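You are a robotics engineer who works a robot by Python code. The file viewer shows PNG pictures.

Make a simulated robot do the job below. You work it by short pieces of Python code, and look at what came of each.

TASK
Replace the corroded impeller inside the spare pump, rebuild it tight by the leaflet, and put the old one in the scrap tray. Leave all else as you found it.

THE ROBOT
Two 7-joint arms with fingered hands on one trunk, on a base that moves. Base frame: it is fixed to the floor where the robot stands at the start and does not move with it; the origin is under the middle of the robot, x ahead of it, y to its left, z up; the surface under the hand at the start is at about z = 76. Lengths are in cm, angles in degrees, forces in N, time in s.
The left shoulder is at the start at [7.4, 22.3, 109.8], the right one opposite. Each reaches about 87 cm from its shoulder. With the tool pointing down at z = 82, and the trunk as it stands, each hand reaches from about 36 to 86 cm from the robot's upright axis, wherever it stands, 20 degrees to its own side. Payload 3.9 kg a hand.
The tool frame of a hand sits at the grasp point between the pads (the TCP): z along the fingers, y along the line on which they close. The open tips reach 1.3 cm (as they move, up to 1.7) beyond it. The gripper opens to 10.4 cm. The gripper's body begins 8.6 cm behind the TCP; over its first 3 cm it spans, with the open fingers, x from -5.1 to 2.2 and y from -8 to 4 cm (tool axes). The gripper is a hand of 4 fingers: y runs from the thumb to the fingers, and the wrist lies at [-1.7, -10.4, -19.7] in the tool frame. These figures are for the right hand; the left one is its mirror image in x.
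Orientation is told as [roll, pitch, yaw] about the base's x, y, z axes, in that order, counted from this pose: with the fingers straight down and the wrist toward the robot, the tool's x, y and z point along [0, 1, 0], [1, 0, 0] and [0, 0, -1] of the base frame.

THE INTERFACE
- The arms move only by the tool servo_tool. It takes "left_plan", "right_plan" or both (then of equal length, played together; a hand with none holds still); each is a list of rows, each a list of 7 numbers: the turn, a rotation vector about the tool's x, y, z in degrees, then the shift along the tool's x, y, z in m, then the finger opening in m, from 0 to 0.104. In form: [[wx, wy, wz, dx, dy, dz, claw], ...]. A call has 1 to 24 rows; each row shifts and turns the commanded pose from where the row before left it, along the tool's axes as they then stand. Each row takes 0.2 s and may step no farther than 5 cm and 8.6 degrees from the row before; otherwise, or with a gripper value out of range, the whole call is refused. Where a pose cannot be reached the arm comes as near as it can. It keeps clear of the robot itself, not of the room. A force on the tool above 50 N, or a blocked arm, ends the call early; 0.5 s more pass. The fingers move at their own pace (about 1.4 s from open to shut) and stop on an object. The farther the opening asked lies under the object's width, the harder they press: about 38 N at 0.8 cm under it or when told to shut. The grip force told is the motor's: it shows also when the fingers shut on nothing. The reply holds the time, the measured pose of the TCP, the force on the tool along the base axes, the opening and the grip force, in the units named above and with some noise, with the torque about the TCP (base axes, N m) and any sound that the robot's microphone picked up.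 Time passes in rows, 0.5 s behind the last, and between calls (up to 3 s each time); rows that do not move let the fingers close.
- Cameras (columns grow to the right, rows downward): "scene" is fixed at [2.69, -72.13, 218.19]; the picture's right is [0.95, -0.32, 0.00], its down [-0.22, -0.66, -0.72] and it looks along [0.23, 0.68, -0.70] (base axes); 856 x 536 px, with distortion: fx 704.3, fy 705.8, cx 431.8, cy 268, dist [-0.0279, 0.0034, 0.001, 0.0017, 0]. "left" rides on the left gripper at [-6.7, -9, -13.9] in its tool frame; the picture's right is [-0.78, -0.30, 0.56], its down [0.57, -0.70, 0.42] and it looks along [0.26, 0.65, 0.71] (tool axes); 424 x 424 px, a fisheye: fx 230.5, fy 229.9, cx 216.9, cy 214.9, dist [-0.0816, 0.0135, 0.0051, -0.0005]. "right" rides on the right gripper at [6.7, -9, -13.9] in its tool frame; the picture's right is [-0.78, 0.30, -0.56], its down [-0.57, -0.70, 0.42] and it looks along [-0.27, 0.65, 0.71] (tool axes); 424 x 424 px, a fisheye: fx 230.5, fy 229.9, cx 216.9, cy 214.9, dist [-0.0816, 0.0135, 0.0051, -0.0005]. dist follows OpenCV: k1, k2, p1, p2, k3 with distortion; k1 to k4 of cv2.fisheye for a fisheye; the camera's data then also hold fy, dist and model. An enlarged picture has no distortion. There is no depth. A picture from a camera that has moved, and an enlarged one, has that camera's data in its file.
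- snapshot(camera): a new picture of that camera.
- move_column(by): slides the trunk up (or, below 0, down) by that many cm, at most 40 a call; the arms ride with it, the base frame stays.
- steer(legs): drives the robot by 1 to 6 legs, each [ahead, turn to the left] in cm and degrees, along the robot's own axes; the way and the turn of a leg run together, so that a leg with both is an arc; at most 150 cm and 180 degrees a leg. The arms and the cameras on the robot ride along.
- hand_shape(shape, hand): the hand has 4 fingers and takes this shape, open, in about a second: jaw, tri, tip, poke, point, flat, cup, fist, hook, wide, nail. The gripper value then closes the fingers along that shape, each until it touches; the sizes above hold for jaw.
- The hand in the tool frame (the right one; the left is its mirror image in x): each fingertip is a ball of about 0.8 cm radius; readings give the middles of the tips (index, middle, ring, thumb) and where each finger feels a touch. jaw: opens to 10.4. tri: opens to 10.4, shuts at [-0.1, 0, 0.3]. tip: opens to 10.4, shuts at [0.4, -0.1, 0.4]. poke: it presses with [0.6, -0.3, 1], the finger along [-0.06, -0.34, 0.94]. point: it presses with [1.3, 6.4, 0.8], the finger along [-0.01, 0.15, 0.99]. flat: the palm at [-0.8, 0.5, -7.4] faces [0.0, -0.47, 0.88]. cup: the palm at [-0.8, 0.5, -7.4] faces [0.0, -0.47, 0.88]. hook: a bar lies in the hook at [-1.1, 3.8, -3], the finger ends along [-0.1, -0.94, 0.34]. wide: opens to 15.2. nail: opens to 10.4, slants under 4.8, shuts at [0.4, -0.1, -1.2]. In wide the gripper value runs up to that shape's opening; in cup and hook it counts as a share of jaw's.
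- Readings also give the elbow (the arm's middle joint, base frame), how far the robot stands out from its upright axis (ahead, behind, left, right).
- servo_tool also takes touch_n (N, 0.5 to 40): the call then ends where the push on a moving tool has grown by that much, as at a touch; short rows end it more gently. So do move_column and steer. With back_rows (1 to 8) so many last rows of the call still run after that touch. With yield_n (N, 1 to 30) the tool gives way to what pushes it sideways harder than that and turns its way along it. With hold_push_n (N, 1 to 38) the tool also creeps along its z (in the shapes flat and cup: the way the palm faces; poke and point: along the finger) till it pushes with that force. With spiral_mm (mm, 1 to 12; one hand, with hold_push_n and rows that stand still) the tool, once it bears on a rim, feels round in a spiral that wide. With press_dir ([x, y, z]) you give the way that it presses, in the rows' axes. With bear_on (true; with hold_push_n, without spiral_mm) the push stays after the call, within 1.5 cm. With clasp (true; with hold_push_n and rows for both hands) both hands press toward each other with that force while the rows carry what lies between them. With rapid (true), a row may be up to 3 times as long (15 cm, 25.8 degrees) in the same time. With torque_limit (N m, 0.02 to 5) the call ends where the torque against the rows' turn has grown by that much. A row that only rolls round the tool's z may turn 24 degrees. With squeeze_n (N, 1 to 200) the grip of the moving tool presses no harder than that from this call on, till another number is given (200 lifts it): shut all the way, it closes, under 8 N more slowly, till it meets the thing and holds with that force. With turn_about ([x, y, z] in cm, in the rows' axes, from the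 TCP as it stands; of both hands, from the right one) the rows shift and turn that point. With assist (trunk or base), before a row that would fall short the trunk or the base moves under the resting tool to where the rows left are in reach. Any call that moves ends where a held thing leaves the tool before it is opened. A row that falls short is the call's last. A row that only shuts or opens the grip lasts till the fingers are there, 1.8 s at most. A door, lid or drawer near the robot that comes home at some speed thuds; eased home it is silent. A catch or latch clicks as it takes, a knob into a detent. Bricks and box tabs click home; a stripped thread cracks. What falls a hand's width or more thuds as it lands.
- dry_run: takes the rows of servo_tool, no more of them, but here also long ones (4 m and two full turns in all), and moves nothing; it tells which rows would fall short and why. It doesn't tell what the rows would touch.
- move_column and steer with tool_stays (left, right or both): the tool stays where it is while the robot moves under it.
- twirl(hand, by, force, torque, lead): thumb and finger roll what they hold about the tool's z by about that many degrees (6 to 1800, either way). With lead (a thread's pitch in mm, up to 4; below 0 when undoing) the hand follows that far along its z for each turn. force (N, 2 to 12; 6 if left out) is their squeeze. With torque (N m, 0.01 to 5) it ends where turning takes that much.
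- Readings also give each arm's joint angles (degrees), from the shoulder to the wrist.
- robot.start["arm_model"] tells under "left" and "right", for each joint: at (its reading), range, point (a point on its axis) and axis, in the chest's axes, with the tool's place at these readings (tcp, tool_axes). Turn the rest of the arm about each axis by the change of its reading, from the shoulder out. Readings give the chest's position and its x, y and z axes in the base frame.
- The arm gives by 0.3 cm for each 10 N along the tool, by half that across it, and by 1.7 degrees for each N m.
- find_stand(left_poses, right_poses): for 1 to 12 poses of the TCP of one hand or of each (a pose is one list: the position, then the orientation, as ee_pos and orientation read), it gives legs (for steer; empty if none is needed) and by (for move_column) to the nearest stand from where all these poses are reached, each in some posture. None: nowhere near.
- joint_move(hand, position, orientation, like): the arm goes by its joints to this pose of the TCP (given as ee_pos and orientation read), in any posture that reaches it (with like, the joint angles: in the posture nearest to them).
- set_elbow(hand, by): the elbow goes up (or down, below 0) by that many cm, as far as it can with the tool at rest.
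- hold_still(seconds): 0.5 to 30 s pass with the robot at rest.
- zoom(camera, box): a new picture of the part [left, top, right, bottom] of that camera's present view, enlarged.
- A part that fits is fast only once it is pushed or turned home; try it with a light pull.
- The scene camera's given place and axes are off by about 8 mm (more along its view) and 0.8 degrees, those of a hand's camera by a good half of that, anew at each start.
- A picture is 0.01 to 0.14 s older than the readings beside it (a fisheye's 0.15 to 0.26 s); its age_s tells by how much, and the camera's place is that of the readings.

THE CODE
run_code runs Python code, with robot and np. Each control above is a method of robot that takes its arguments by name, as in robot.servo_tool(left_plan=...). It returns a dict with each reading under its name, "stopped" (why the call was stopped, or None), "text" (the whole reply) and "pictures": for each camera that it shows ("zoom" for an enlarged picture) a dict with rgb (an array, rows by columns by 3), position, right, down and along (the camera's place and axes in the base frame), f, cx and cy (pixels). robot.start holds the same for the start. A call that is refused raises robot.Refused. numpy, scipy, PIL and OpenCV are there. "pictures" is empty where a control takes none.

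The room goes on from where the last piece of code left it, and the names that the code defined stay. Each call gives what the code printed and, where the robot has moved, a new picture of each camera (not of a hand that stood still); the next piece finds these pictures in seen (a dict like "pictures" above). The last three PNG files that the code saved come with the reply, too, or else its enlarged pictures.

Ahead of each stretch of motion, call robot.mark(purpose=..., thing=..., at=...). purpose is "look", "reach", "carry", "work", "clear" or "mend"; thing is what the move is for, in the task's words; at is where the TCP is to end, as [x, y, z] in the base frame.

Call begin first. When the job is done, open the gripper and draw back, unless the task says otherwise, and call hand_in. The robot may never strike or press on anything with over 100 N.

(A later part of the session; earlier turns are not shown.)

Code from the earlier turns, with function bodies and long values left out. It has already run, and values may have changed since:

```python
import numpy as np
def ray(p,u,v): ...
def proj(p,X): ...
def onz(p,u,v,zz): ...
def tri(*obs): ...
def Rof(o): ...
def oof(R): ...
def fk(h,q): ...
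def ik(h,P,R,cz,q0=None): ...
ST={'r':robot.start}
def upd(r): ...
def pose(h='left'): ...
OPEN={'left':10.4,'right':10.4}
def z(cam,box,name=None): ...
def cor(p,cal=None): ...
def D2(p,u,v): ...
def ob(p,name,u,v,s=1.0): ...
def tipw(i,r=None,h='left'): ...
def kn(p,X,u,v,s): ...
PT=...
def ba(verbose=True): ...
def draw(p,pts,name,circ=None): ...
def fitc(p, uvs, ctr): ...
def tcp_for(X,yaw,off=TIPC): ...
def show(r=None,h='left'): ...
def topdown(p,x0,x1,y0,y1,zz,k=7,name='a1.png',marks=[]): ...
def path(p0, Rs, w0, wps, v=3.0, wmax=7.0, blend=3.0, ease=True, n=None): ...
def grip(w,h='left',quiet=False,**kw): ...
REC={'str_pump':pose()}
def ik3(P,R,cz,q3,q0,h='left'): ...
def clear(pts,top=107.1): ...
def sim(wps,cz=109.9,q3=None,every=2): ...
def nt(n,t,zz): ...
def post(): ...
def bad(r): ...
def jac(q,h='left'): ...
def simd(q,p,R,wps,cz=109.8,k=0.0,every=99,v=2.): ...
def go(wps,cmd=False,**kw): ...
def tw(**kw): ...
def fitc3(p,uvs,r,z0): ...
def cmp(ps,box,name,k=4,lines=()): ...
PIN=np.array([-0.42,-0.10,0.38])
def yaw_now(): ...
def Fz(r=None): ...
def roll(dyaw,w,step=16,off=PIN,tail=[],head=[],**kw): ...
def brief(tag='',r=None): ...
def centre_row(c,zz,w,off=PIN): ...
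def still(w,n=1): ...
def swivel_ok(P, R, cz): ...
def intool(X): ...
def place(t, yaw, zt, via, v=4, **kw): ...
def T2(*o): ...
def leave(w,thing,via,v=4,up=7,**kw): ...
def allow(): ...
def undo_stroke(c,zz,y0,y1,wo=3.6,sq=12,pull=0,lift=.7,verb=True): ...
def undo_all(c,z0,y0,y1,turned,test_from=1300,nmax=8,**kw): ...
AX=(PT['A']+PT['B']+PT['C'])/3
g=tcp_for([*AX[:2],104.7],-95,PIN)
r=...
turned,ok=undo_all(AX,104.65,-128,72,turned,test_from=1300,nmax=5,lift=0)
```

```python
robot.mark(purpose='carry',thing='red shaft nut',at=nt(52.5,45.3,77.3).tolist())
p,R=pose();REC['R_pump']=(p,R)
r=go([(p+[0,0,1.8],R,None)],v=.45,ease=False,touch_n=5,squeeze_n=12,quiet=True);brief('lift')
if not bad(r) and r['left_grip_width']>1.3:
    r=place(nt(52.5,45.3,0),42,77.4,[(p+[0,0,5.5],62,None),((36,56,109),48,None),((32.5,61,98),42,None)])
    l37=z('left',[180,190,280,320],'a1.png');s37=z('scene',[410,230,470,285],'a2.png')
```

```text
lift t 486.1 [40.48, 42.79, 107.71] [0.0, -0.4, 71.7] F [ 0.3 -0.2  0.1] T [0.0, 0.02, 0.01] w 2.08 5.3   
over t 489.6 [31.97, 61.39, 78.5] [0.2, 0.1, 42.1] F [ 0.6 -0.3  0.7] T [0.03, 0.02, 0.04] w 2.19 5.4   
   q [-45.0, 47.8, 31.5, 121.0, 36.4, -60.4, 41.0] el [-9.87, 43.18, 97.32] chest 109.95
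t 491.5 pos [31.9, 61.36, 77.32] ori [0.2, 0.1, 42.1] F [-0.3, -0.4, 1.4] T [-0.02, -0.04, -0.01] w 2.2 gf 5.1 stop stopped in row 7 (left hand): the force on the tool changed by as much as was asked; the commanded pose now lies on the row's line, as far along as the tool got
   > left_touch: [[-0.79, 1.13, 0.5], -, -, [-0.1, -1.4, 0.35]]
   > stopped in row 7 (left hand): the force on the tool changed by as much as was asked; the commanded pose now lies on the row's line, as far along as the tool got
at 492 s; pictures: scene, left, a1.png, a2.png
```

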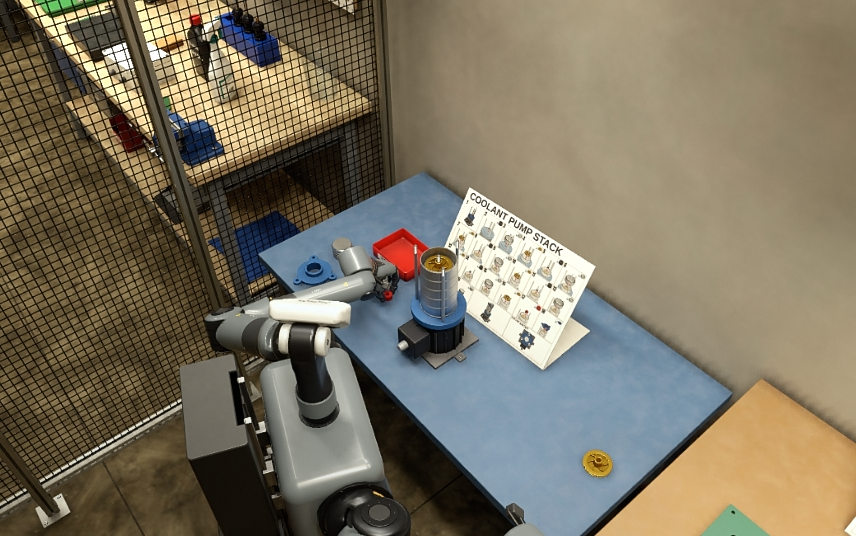

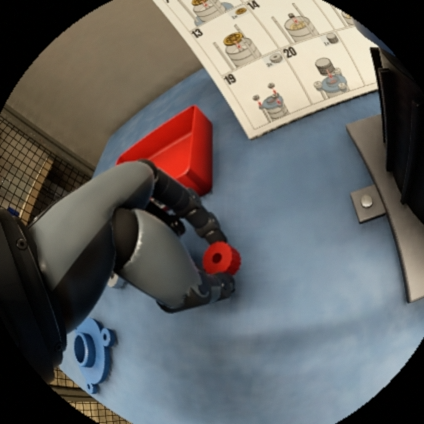

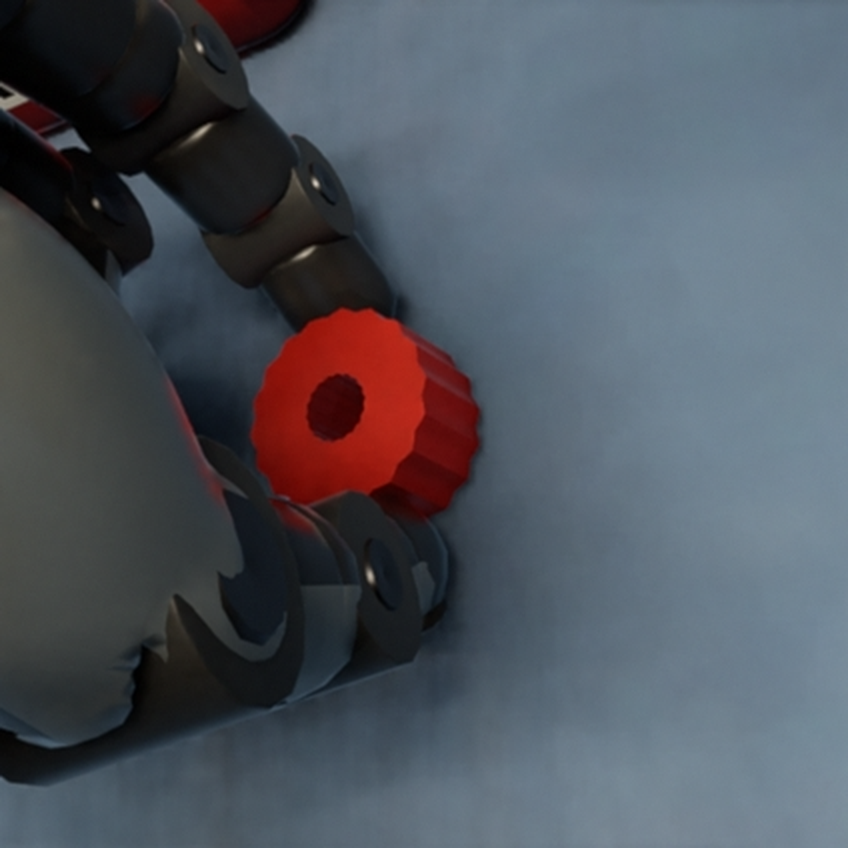

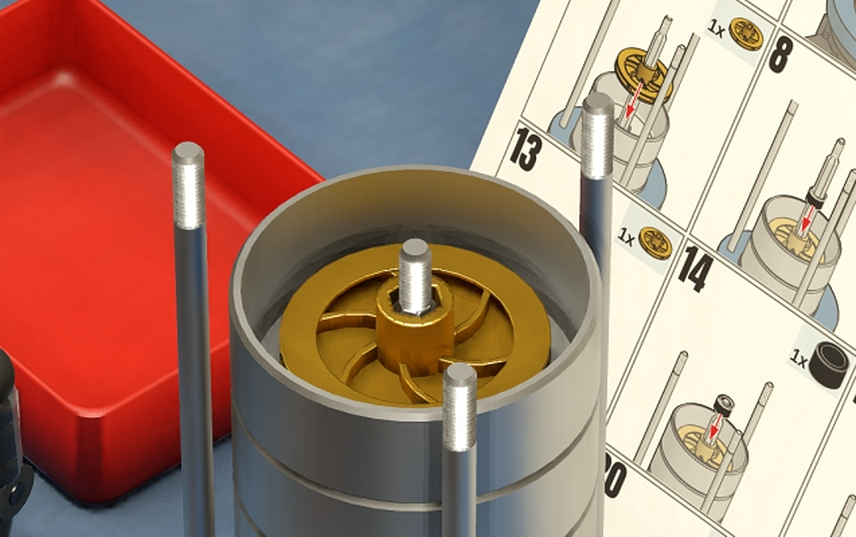

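```python
REC['R_tab']=pose();lR=l37
print('hub top',fitc(s37,[(376,295),(453,296),(415,324),(395,273)],AX))
wp=leave(4.2,'red shaft nut',[((34,58,104),-10,None),((39,47,112),-48,None)])
YP=-62.3
robot.mark(purpose='reach',thing='top impeller',at=[AX[0],AX[1],103.9])
r=go(wp+[(np.r_[AX[:2],111],YP,None)],v=4,wmax=8,blend=5);post()
r=upd(robot.hand_shape(shape='tri',hand='left'));OPEN['left']=10.4
l38=z('left',[200,225,300,325]);draw(l38,[PT['S']],'a1.png',[((*AX[:2],104.0),.95),((*AX[:2],102.8),3.35)])
s38=z('scene',[335,245,405,310],'a2.png')
```

```text
hub top (array([104.13,   0.94]), np.float64(0.03))
t 497.1 pos [40.79, 42.81, 111.02] ori [0.3, -0.2, -62.2] F [-0.5, 0.2, 0.5] T [-0.02, 0.02, -0.02] w 4.31 gf 0.1 stop None
   err [-0.01  0.26  0.02]
   q [-25.0, 94.8, 57.4, 101.3, 131.9, -94.5, -41.7] el [5.95, 50.8, 114.79] chest 110.0
at 500 s; pictures: scene, left, a1.png, a2.png
```

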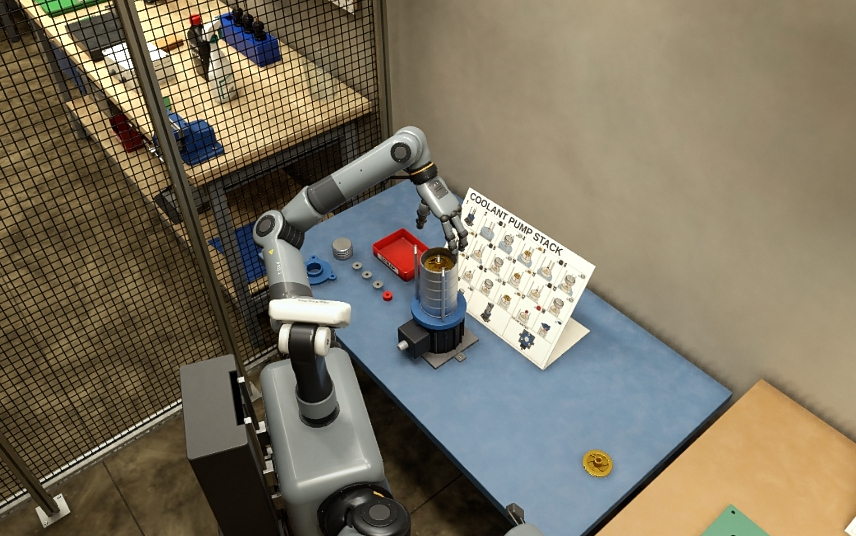

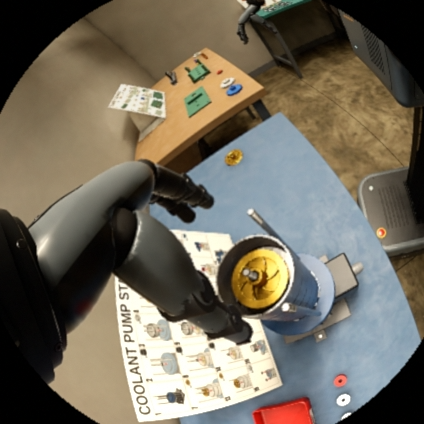

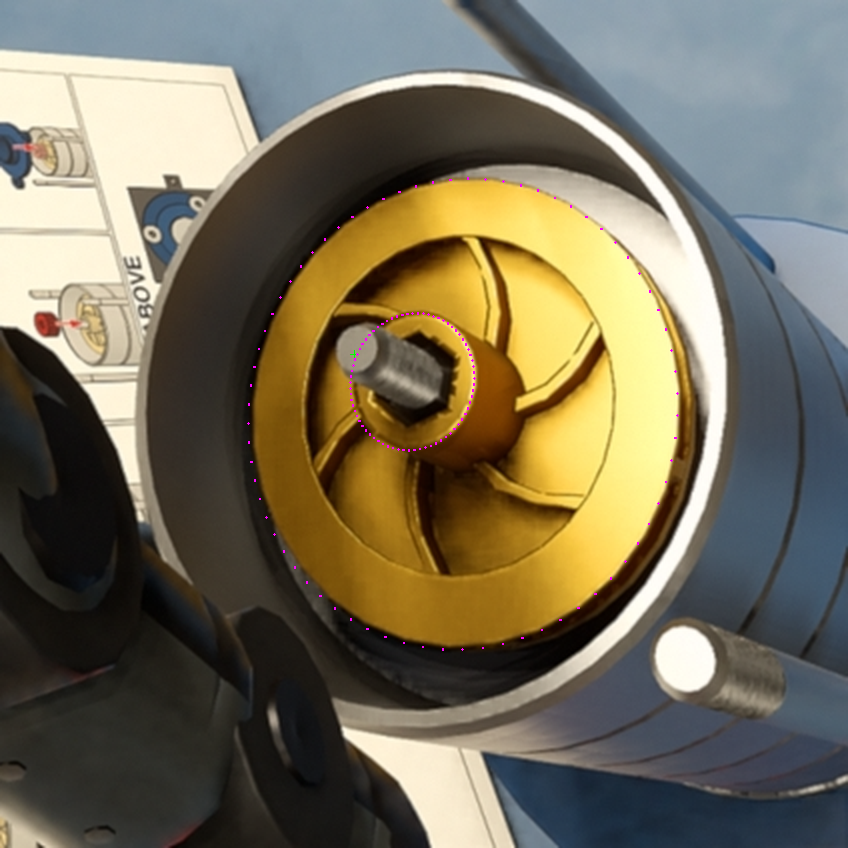

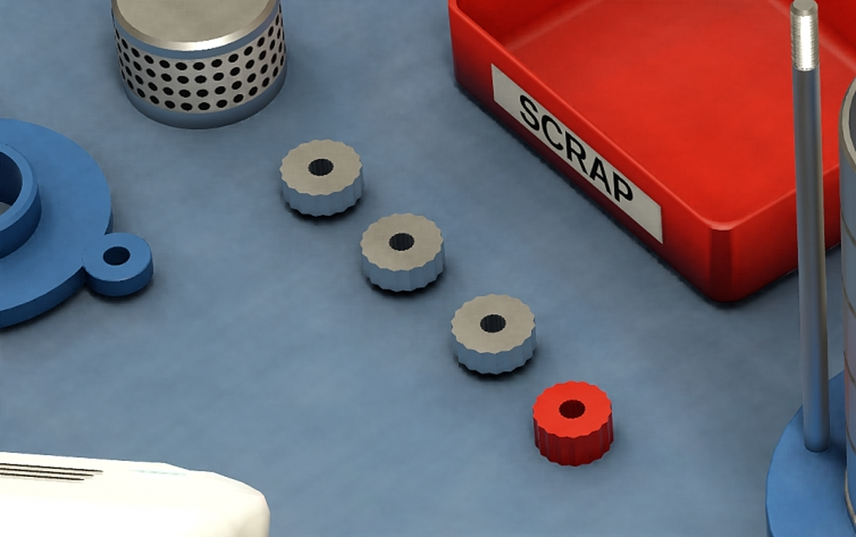

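```python
def vane(p,uvs,c,zz):
    q=cor(p);P=np.array([onz(q,*D2(p,u,v),zz) for u,v in uvs]);d=P[:,:2]-np.array(c)[:2]
    a=np.degrees(np.arctan2(d[:,1],d[:,0]));m=np.degrees(np.angle(np.exp(1j*np.radians(a*6)).mean()))/6
    return m%60,(a%60).round(1),np.linalg.norm(d,axis=1).round(2),P.mean(0)
v=vane(l38,[(470,238),(598,326),(582,500),(443,573),(316,478),(335,308)],AX,102.8);print(v)
print(vane(l38,[(470,238),(598,326),(582,500),(443,573),(316,478),(335,308)],v[3],102.8))
HUB=np.array([0.05,-0.1,0.36])
g=tcp_for([*AX[:2],103.65],YP,HUB)
r=go([(g+[0,0,4.2],YP,3.4),(g,YP,None)],v=.7,blend=1,ease=False,touch_n=4,quiet=True);brief('down');print(r['left_fingertips'],r.get('left_touch'))
if not bad(r):
    r=upd(robot.servo_tool(left_plan=[centre_row(AX,103.65,3.4,HUB)]+still(0,5),squeeze_n=15));OPEN['left']=0;brief('grip');print(r['left_fingertips'],r.get('left_touch'))
    REC['i1_pump']=pose();li1=z('left',[170,200,310,340],'a1.png');s39=z('scene',[410,230,470,285],'a2.png')
```

```text
(np.float64(25.079866108421694), array([22.1, 22.9, 25.3, 29.6, 27.8, 22.9]), array([2.42, 2.48, 2.43, 2.37, 2.37, 2.4 ]), array([ 40.7 ,  42.56, 102.8 ]))
(np.float64(25.068600187500987), array([24.4, 24. , 24.1, 27.2, 26.6, 24.1]), array([2.42, 2.39, 2.34, 2.37, 2.45, 2.48]), array([ 40.7 ,  42.56, 102.8 ]))
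t 505.2 pos [40.68, 42.4, 104.61] ori [-0.1, -0.1, -62.3] F [0.3, 0.3, 1.8] T [-0.05, -0.07, 0.0] w 3.38 gf 0.1 stop stopped in row 11 (left hand): the force on the tool changed by as much as was asked; the commanded pose now lies on the row's line, as far along as the tool got
   > left_touch: [-, [1.13, 4.1, 0.17], -, -]
   > stopped in row 11 (left hand): the force on the tool changed by as much as was asked; the commanded pose now lies on the row's line, as far along as the tool got
down t 505.2 [40.68, 42.4, 104.61] [-0.1, -0.1, -62.3] F [0.3 0.3 1.8] T [-0.05, -0.07, 0.0] w 3.38 0.1  stopped in row 11 (left hand): the force on the tool changed by as much as was asked; the commanded pose now lies on the row's line, as far along as the tool got 
[[-0.85, 2.46, 0.42], [1.07, 2.39, 0.38], [3.02, -0.76, -5.43], [-0.05, -2.64, 0.26]] [None, [1.13, 4.1, 0.17], None, None]
at 505 s; pictures: scene, left
```

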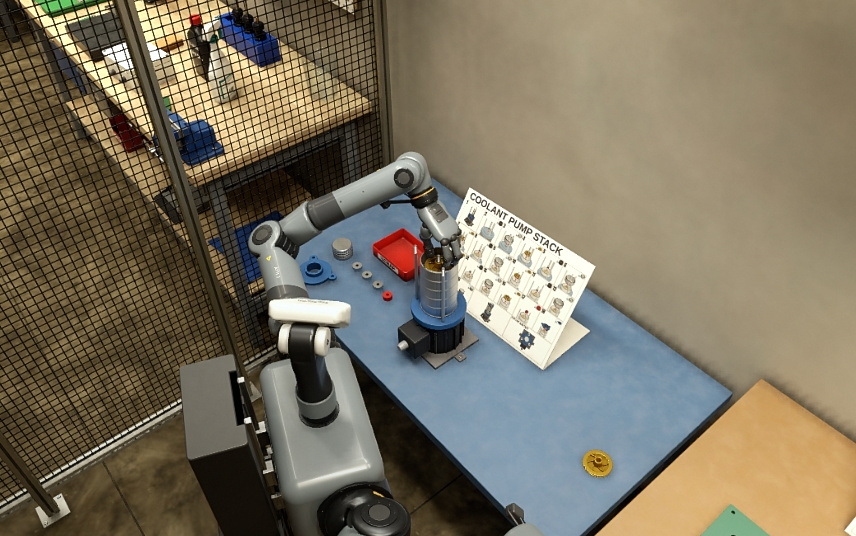

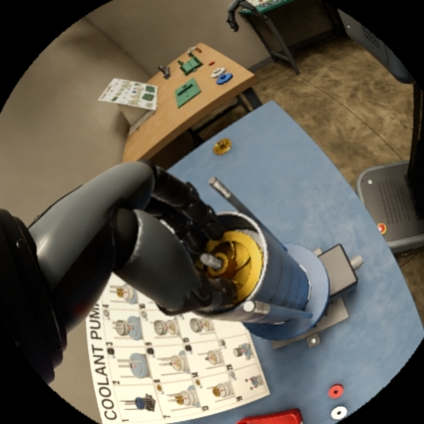

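```python
upd(robot.servo_tool(left_plan=still(2.2,1)));OPEN['left']=2.2
r=go([(g,YP,None)],v=.25,ease=False,touch_n=4,quiet=True);brief('down');print(r['left_fingertips'],r.get('left_touch'))
if not bad(r):
    r=upd(robot.servo_tool(left_plan=still(0,5),squeeze_n=15));OPEN['left']=0;brief('grip');print(r['left_fingertips'],r.get('left_touch'))
    REC['i1_pump']=pose()
li1=z('left',[170,200,310,340],'a1.png');s39=z('scene',[410,230,470,285],'a2.png')
```

```text
down t 507.4 [40.8, 42.45, 104.22] [-0.1, -0.1, -62.2] F [-2.1  0.3  0.9] T [-0.05, 0.01, 0.0] w 2.21 0.1   
[[-0.8, 1.84, 0.44], [1.14, 1.73, 0.21], [3.02, -0.74, -5.46], [-0.01, -1.98, 0.26]] [None, [1.52, 4.01, -0.26], None, None]
grip t 509.0 [40.71, 42.72, 104.12] [-0.2, 0.0, -62.2] F [-0.75  1.05  0.36] T [-0.01, -0.02, 0.0] w 0.93 15.6   
[[-0.84, 1.39, 0.41], [1.14, 0.95, 0.28], [2.96, -0.7, -6.18], [0.13, -1.25, 0.28]] [[-0.58, 0.9, 0.44], [0.67, 0.58, 0.46], None, [0.01, -0.83, 0.25]]
at 509 s; pictures: scene, left, a1.png, a2.png
```

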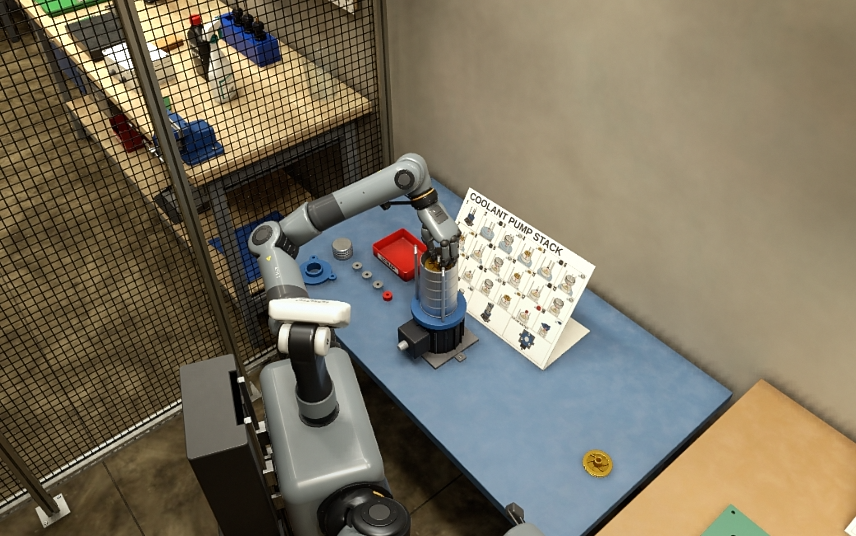

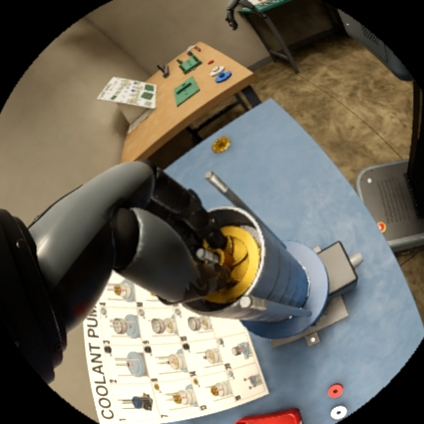

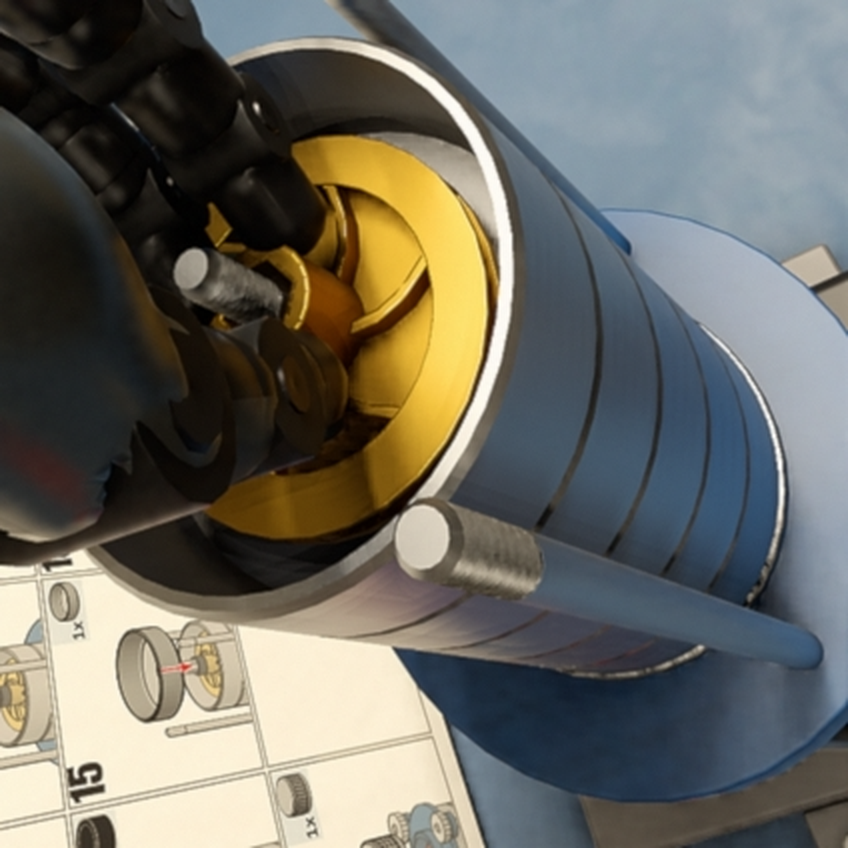

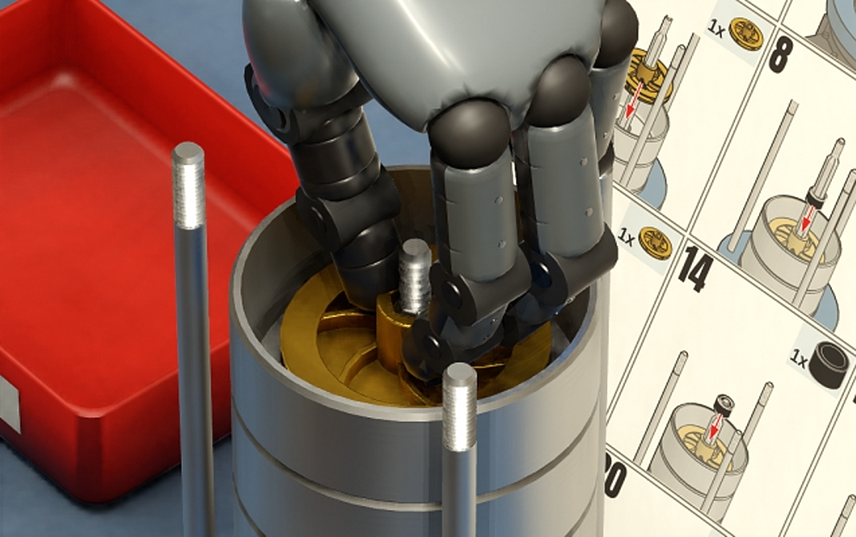

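```python
robot.mark(purpose='carry',thing='top impeller',at=nt(56,39,78.3).tolist())
p,R=pose()
r=go([(p+[0,0,4.5],R,None)],v=.45,ease=False,touch_n=8,still=2,quiet=True);brief('lift');print(r['left_fingertips'],r.get('left_touch'))
l40=z('left',[170,200,310,340],'a1.png');s40=z('scene',[405,215,485,285],'a2.png')
```

```text
lift t 511.6 [40.99, 42.6, 108.58] [-0.2, 0.0, -62.2] F [ 0.32  0.4  -0.84] T [0.01, 0.03, 0.01] w 0.89 14.9   
[[-0.84, 1.39, 0.41], [1.14, 0.95, 0.28], [2.97, -0.41, -6.46], [-0.02, -1.29, 0.33]] [[-0.68, 1.09, 0.41], [0.77, 0.58, 0.46], None, [-0.03, -0.73, 0.24]]
at 512 s; pictures: scene, left, a1.png, a2.png
```

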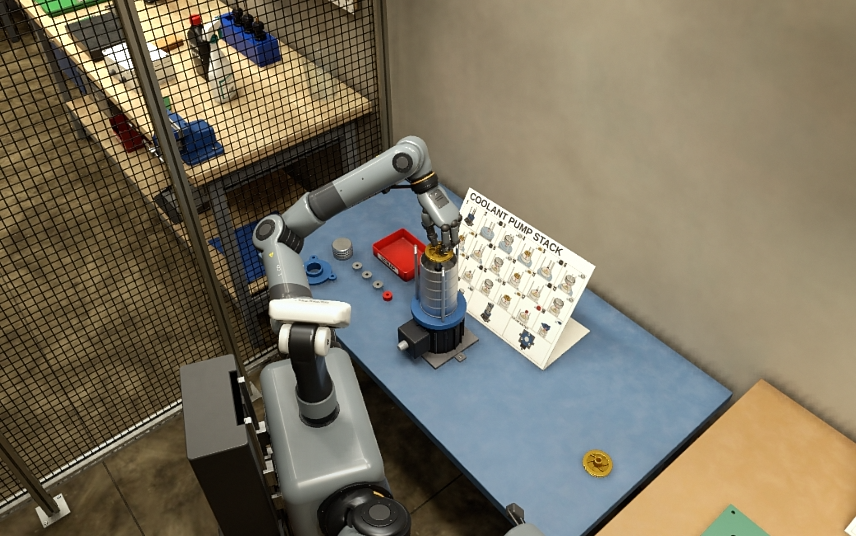

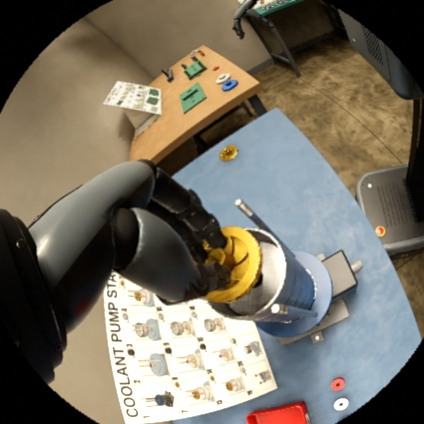

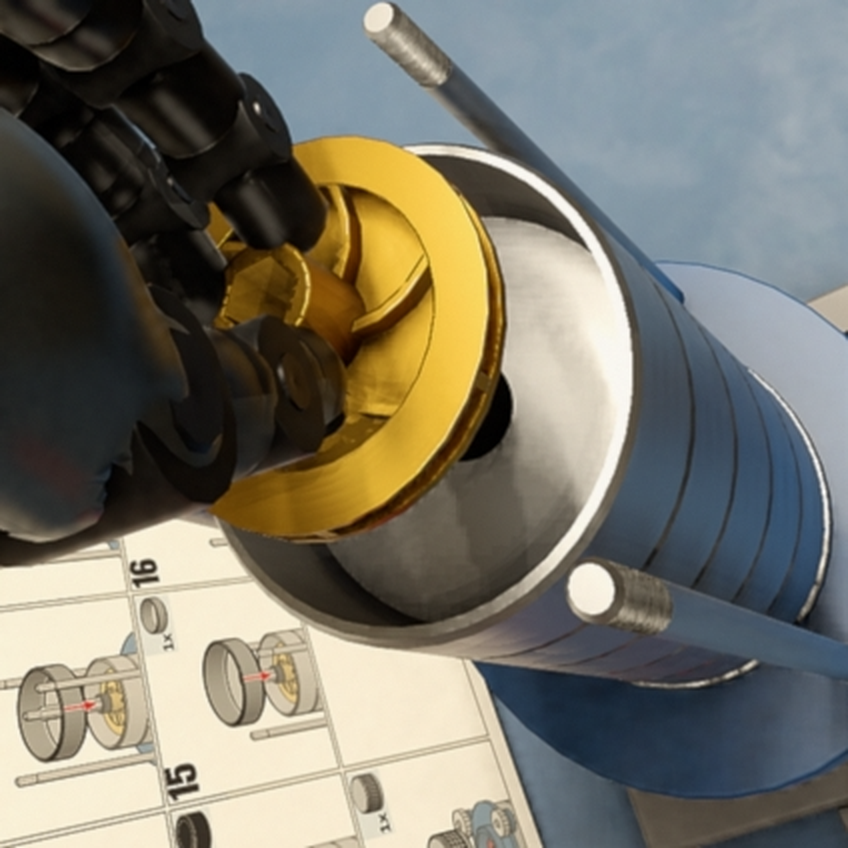

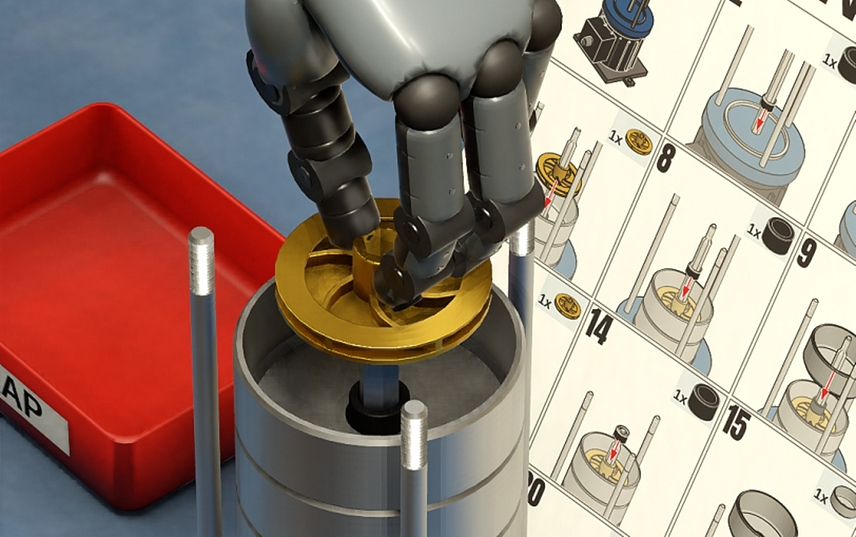

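```python
p,R=pose()
simd(ST['r']['left_joint angles'],*pose(),[(p+[0,0,4],YP,None),((38,57,110),-25,None),(nt(56,39,95),-2.3,None),(nt(56,39,79),-2.3,None)],k=.005,every=6)
r=place(nt(56,39,0),-2.3,78.25,[(p+[0,0,4.5],YP+3,None),((38,57.5,111),-25,None),(nt(56,39.5,98),-4,None)],v=3.5)
l41=z('left',[170,200,310,340],'a1.png');s41=z('scene',[410,230,470,285],'a2.png')
```

```text
[ 39.  50. 111.] [-23.  87.  61.  99. 118. -98. -30.] m 17 6 el [  5.  51. 111.] minclear 20.0 minmargin 17
[ 38.  57. 105.] [-29.  74.  62. 106.  99. -91. -18.] m 24 6 el [  1.  50. 106.] minclear 20.0 minmargin 17
[38. 57. 93.] [-35.  61.  52. 118.  81. -76.  -6.] m 26 4 el [ -4.  48. 100.] minclear 15.1 minmargin 17
[38. 57. 81.] [-35.  53.  36. 115.  71. -64. -11.] m 29 4 el [-5. 46. 97.] minclear 14.0 minmargin 17
[38. 57. 79.] [-35.  52.  34. 114.  70. -61. -12.] m 30 4 el [-5. 45. 96.] minclear 14.0 minmargin 17
over t 515.7 [37.5, 56.77, 79.28] [0.0, -0.2, -2.7] F [ 0.4  0.  -1. ] T [0.04, 0.0, 0.01] w 0.8 15.1   
   q [-39.3, 56.8, 33.6, 114.6, 73.3, -56.4, -10.9] el [-5.77, 46.43, 98.85] chest 109.87
t 517.8 pos [37.86, 56.86, 78.03] ori [0.1, -0.2, -2.3] F [-0.2, 0.0, 1.3] T [-0.01, -0.03, 0.01] w 0.86 gf 15.1 stop stopped in row 8 (left hand): the force on the tool changed by as much as was asked; the commanded pose now lies on the row's line, as far along as the tool got
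   > left_touch: [[-0.71, 0.85, 0.47], [0.72, 0.58, 0.46], -, [-0.05, -0.66, 0.29]]
   > stopped in row 8 (left hand): the force on the tool changed by as much as was asked; the commanded pose now lies on the row's line, as far along as the tool got
at 518 s; pictures: scene, left, a1.png, a2.png
```

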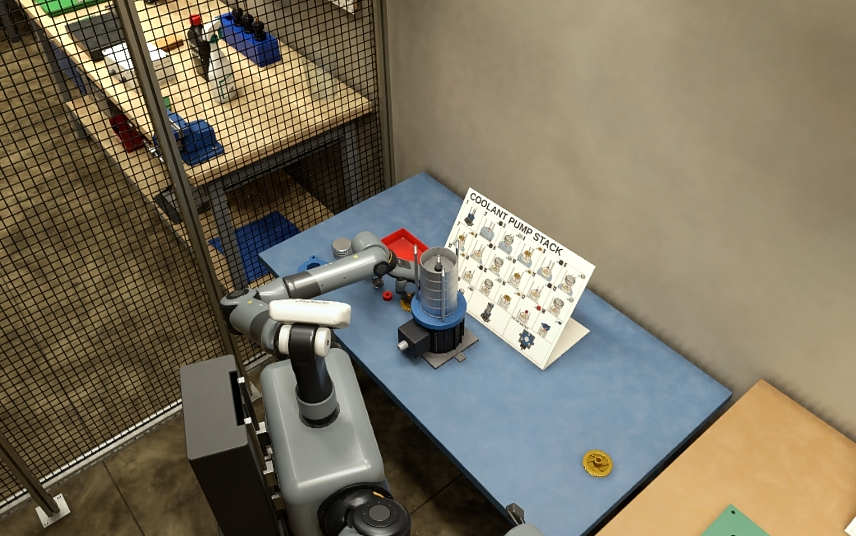

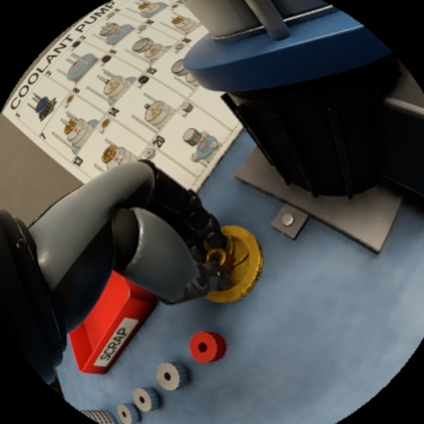

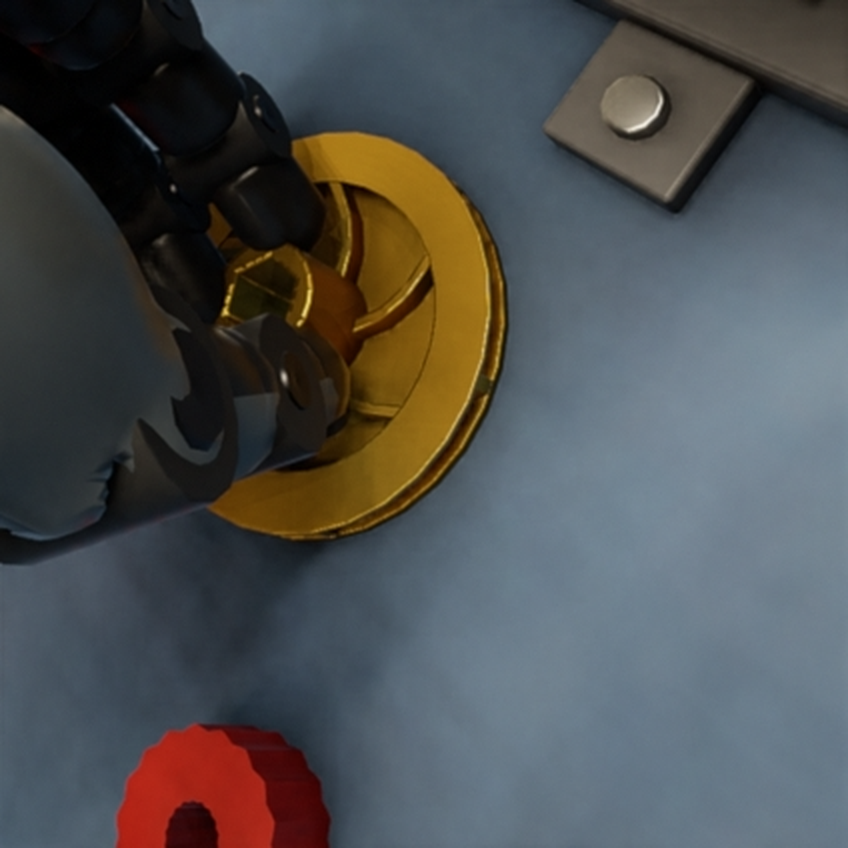

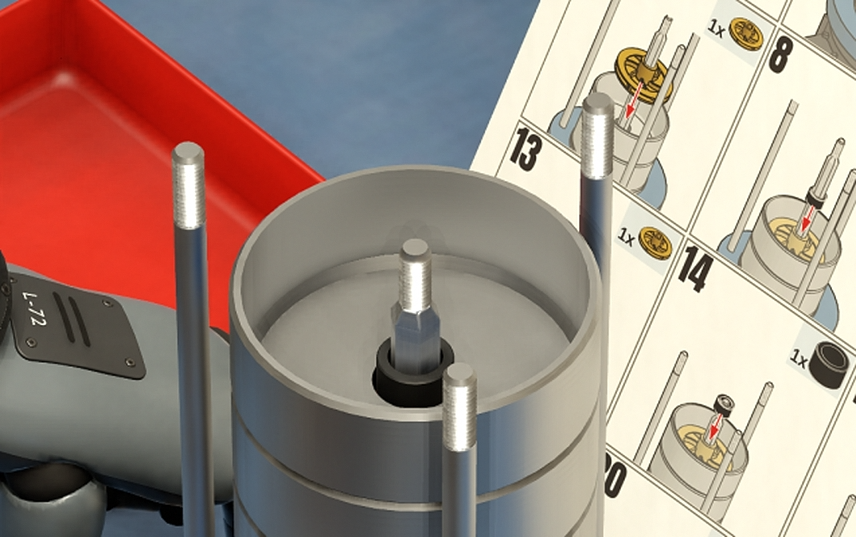

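```python
REC['i1_tab']=pose();li1t=l41
CH=np.array([0.0,-0.1,0.3])
wp=leave(2.6,'top impeller',[(nt(56,39.5,98),-4,6),((38,57.5,111),-25,10.4)])
g=tcp_for([*AX[:2],103.2],YP,CH)
robot.mark(purpose='reach',thing='top chamber',at=g.tolist())
r=go(wp+[(g+[0,0,9],YP+3,None),(g+[0,0,3.2],YP,None)],v=4,wmax=8,blend=5);post();print(r['left_fingertips'])
l42=z('left',[160,170,340,350]);draw(l42,[PT['A'],PT['C'],PT['S']],'a1.png',[((*AX[:2],104.35),4.5)]);s42=z('scene',[405,215,485,285],'a2.png')
```

```text
t 524.1 pos [41.1, 42.62, 106.49] ori [-0.2, 0.0, -62.3] F [-0.7, 0.6, -0.7] T [-0.01, 0.01, 0.03] w 10.18 gf 0.1 stop None
   err [ 0.26  0.16 -0.21]
   q [-24.3, 90.7, 52.6, 106.1, 128.5, -91.5, -42.4] el [5.49, 51.1, 112.64] chest 109.72
[[-1.24, 5.9, 0.31], [1.05, 6.01, 0.43], [3.01, -0.62, -5.44], [0.02, -6.01, 0.08]]
at 524 s; pictures: scene, left, a1.png, a2.png
```

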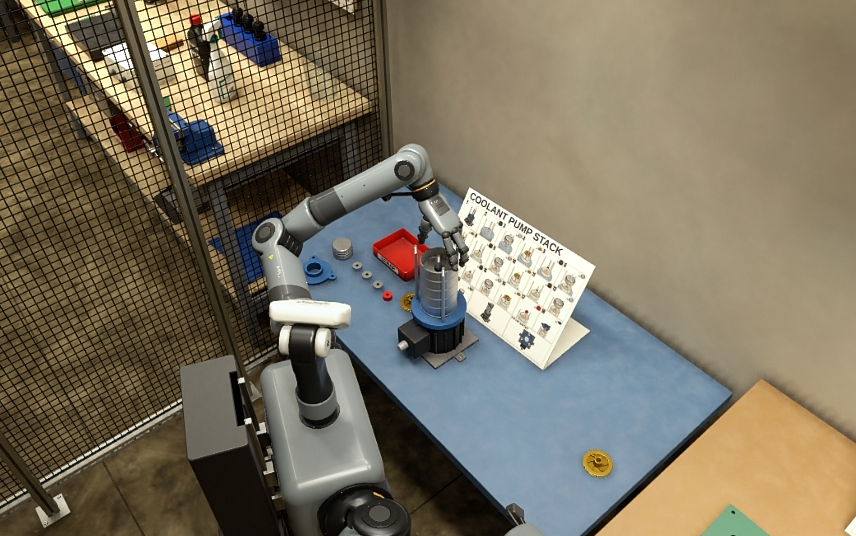

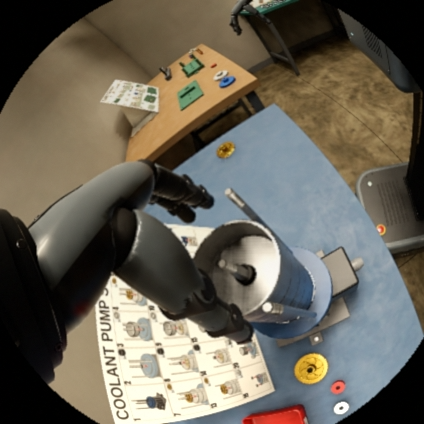

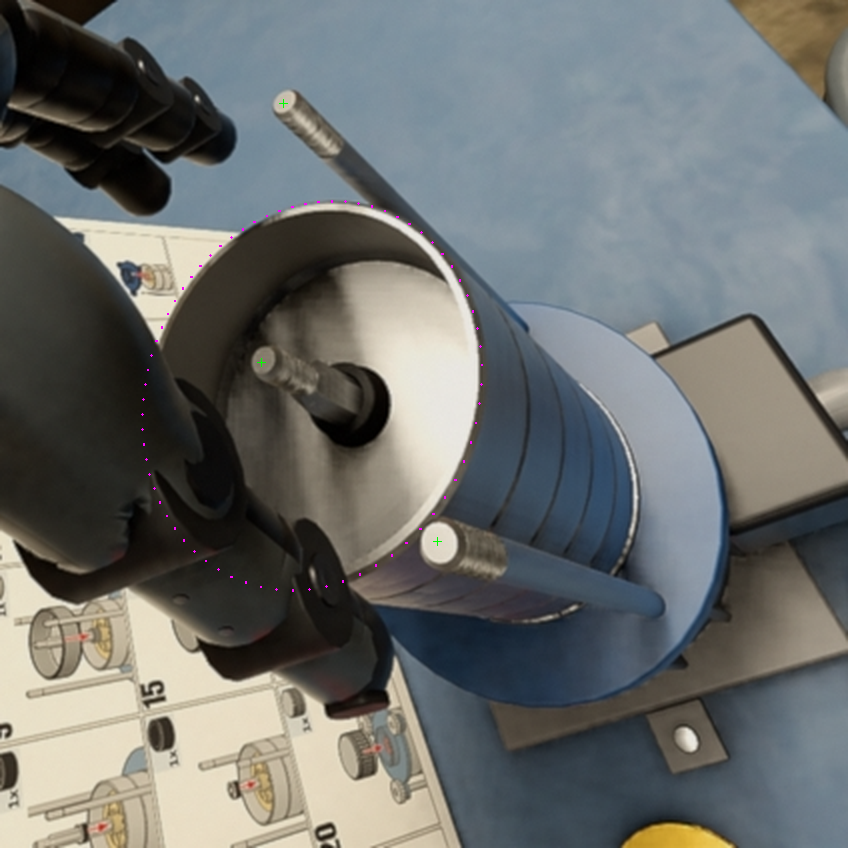

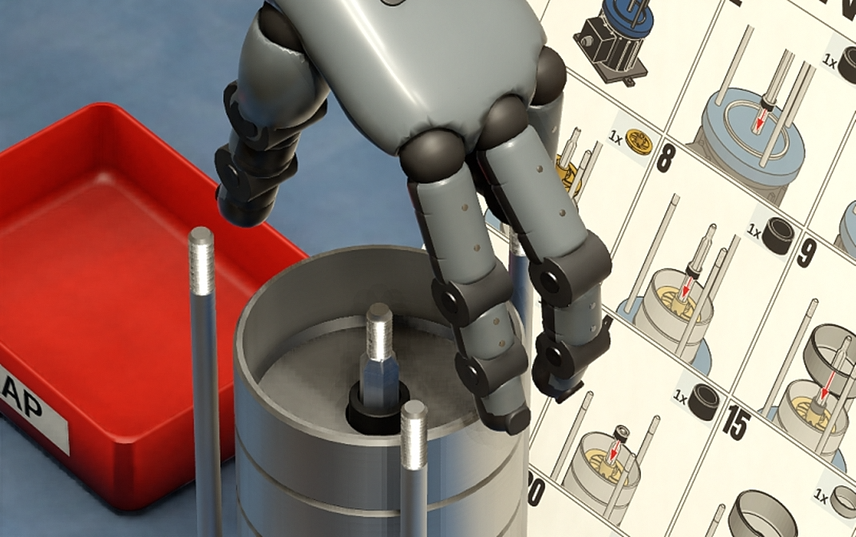

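```python
def take(g,yaw,off,sq,v=.7,nstill=5,touch=4):
    r=go([(g,yaw,None)],v=v,ease=False,touch_n=touch,quiet=True);brief('down');print('   ',r['left_fingertips'],r.get('left_touch'))
    if bad(r): return False
    c=g+Rof([0,0,yaw])@off
    r=upd(robot.servo_tool(left_plan=[centre_row(c,c[2],OPEN['left'],off)]+still(0,nstill),squeeze_n=sq));OPEN['left']=0;brief('grip');print('   ',r['left_fingertips'],r.get('left_touch'))
    return not bad(r)
if take(g,YP,CH,15):
    REC['c1_pump']=pose();lc1=z('left',[160,170,340,350])
    robot.mark(purpose='carry',thing='top chamber',at=nt(42,53,78.3).tolist())
    p,R=pose()
    r=go([(p+[0,0,5.2],R,None)],v=.5,ease=False,touch_n=9,still=2,quiet=True);brief('lift');print(r['left_fingertips'],r.get('left_touch'))
l43=z('left',[160,170,340,350],'a1.png');s43=z('scene',[405,225,485,295],'a2.png')
```

```text
down t 525.7 [40.76, 42.4, 103.67] [0.2, -0.3, -62.4] F [-0.1  0.4 -0.4] T [0.01, -0.06, 0.01] w 10.18 0.0   
    [[-1.24, 5.9, 0.31], [1.05, 6.01, 0.43], [3.01, -0.62, -5.44], [0.02, -6.01, 0.08]] None
grip t 527.6 [40.87, 42.45, 103.6] [-0.2, 0.0, -62.4] F [-0.25 -0.05  0.5 ] T [-0.1, -0.05, -0.02] w 8.57 15.1   
    [[-1.09, 4.89, 0.37], [1.08, 4.91, 0.41], [3.08, -0.7, -5.94], [-0.02, -5.12, 0.43]] [[-1.07, 4.33, 0.39], [1.11, 4.34, 0.45], None, [0.0, -4.48, -0.83]]
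lift t 530.3 [40.85, 42.51, 108.66] [-0.2, 0.1, -62.4] F [-0.27 -0.29 -1.85] T [0.0, 0.01, -0.05] w 8.91 14.3   
[[-1.09, 4.89, 0.37], [1.08, 4.91, 0.41], [3.0, -0.41, -6.43], [-0.12, -5.26, 0.31]] [[-1.0, 4.33, 0.43], [1.13, 4.36, 0.45], None, [-0.06, -4.49, -0.71]]
at 530 s; pictures: scene, left, a1.png, a2.png
```

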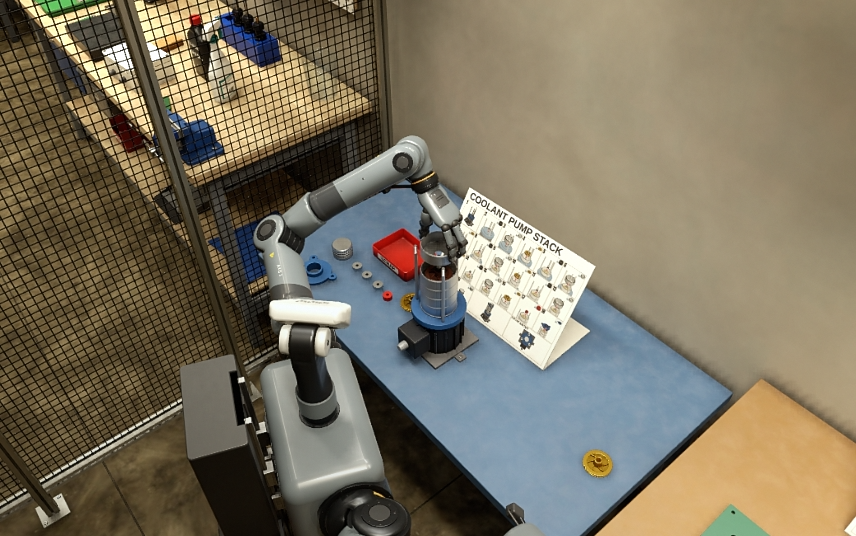

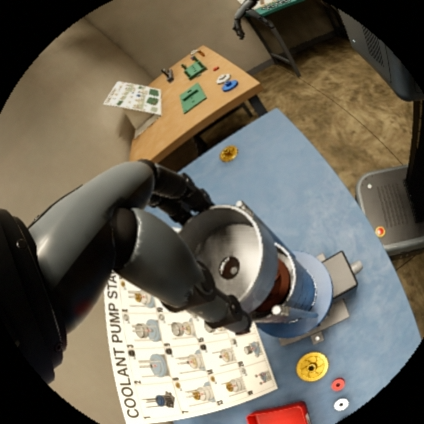

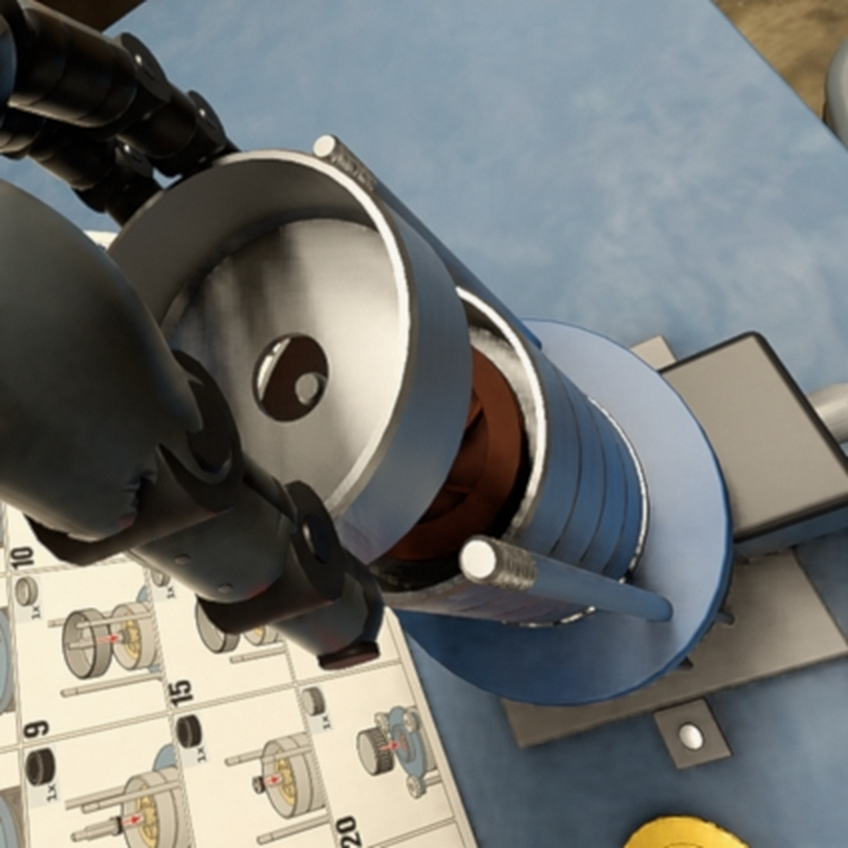

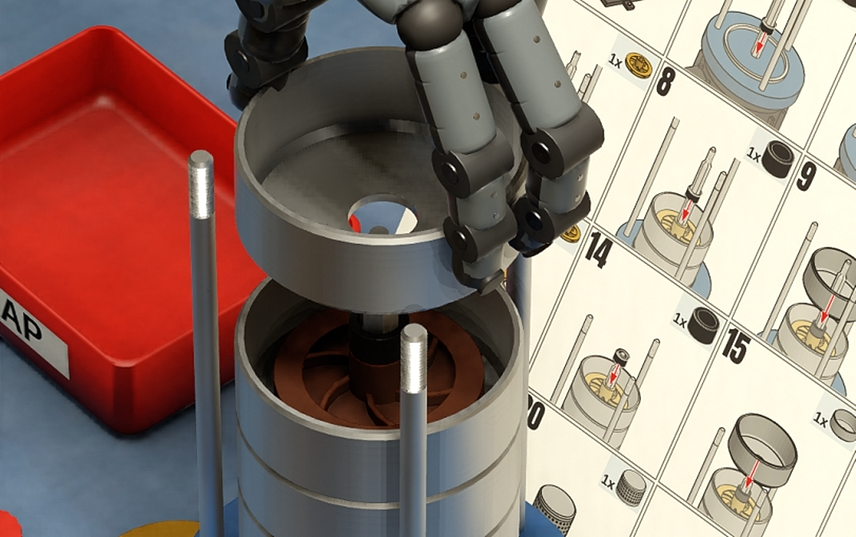

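```python
p,R=pose()
r=place(nt(42,51.5,0),12,78.5,[(p+[0,0,5.5],YP+2,None),((33,55,111),-25,None),(nt(43,51,97),5,None)],v=3.5)
l44=z('left',[160,170,340,350],'a1.png');s44=z('scene',[410,235,470,290],'a2.png')
```

```text
over t 535.4 [20.1, 63.63, 79.97] [0.0, -0.2, 12.1] F [ 0.1 -0.3 -1.5] T [0.01, -0.01, 0.01] w 8.91 15.4   
   q [-40.8, 27.0, 58.3, 118.4, 68.5, -76.0, -25.3] el [-11.28, 35.89, 91.15] chest 109.89
t 537.3 pos [19.83, 63.34, 78.61] ori [0.0, -0.1, 12.1] F [0.6, 0.6, -0.8] T [0.02, 0.04, -0.03] w 8.91 gf 15.0 stop stopped in row 7 (left hand): the force on the tool changed by as much as was asked; the commanded pose now lies on the row's line, as far along as the tool got
   > left_touch: [[-1.0, 4.38, 0.48], [1.09, 4.4, 0.39], -, [-0.12, -4.53, -0.72]]
   > stopped in row 7 (left hand): the force on the tool changed by as much as was asked; the commanded pose now lies on the row's line, as far along as the tool got
at 537 s; pictures: scene, left, a1.png, a2.png
```

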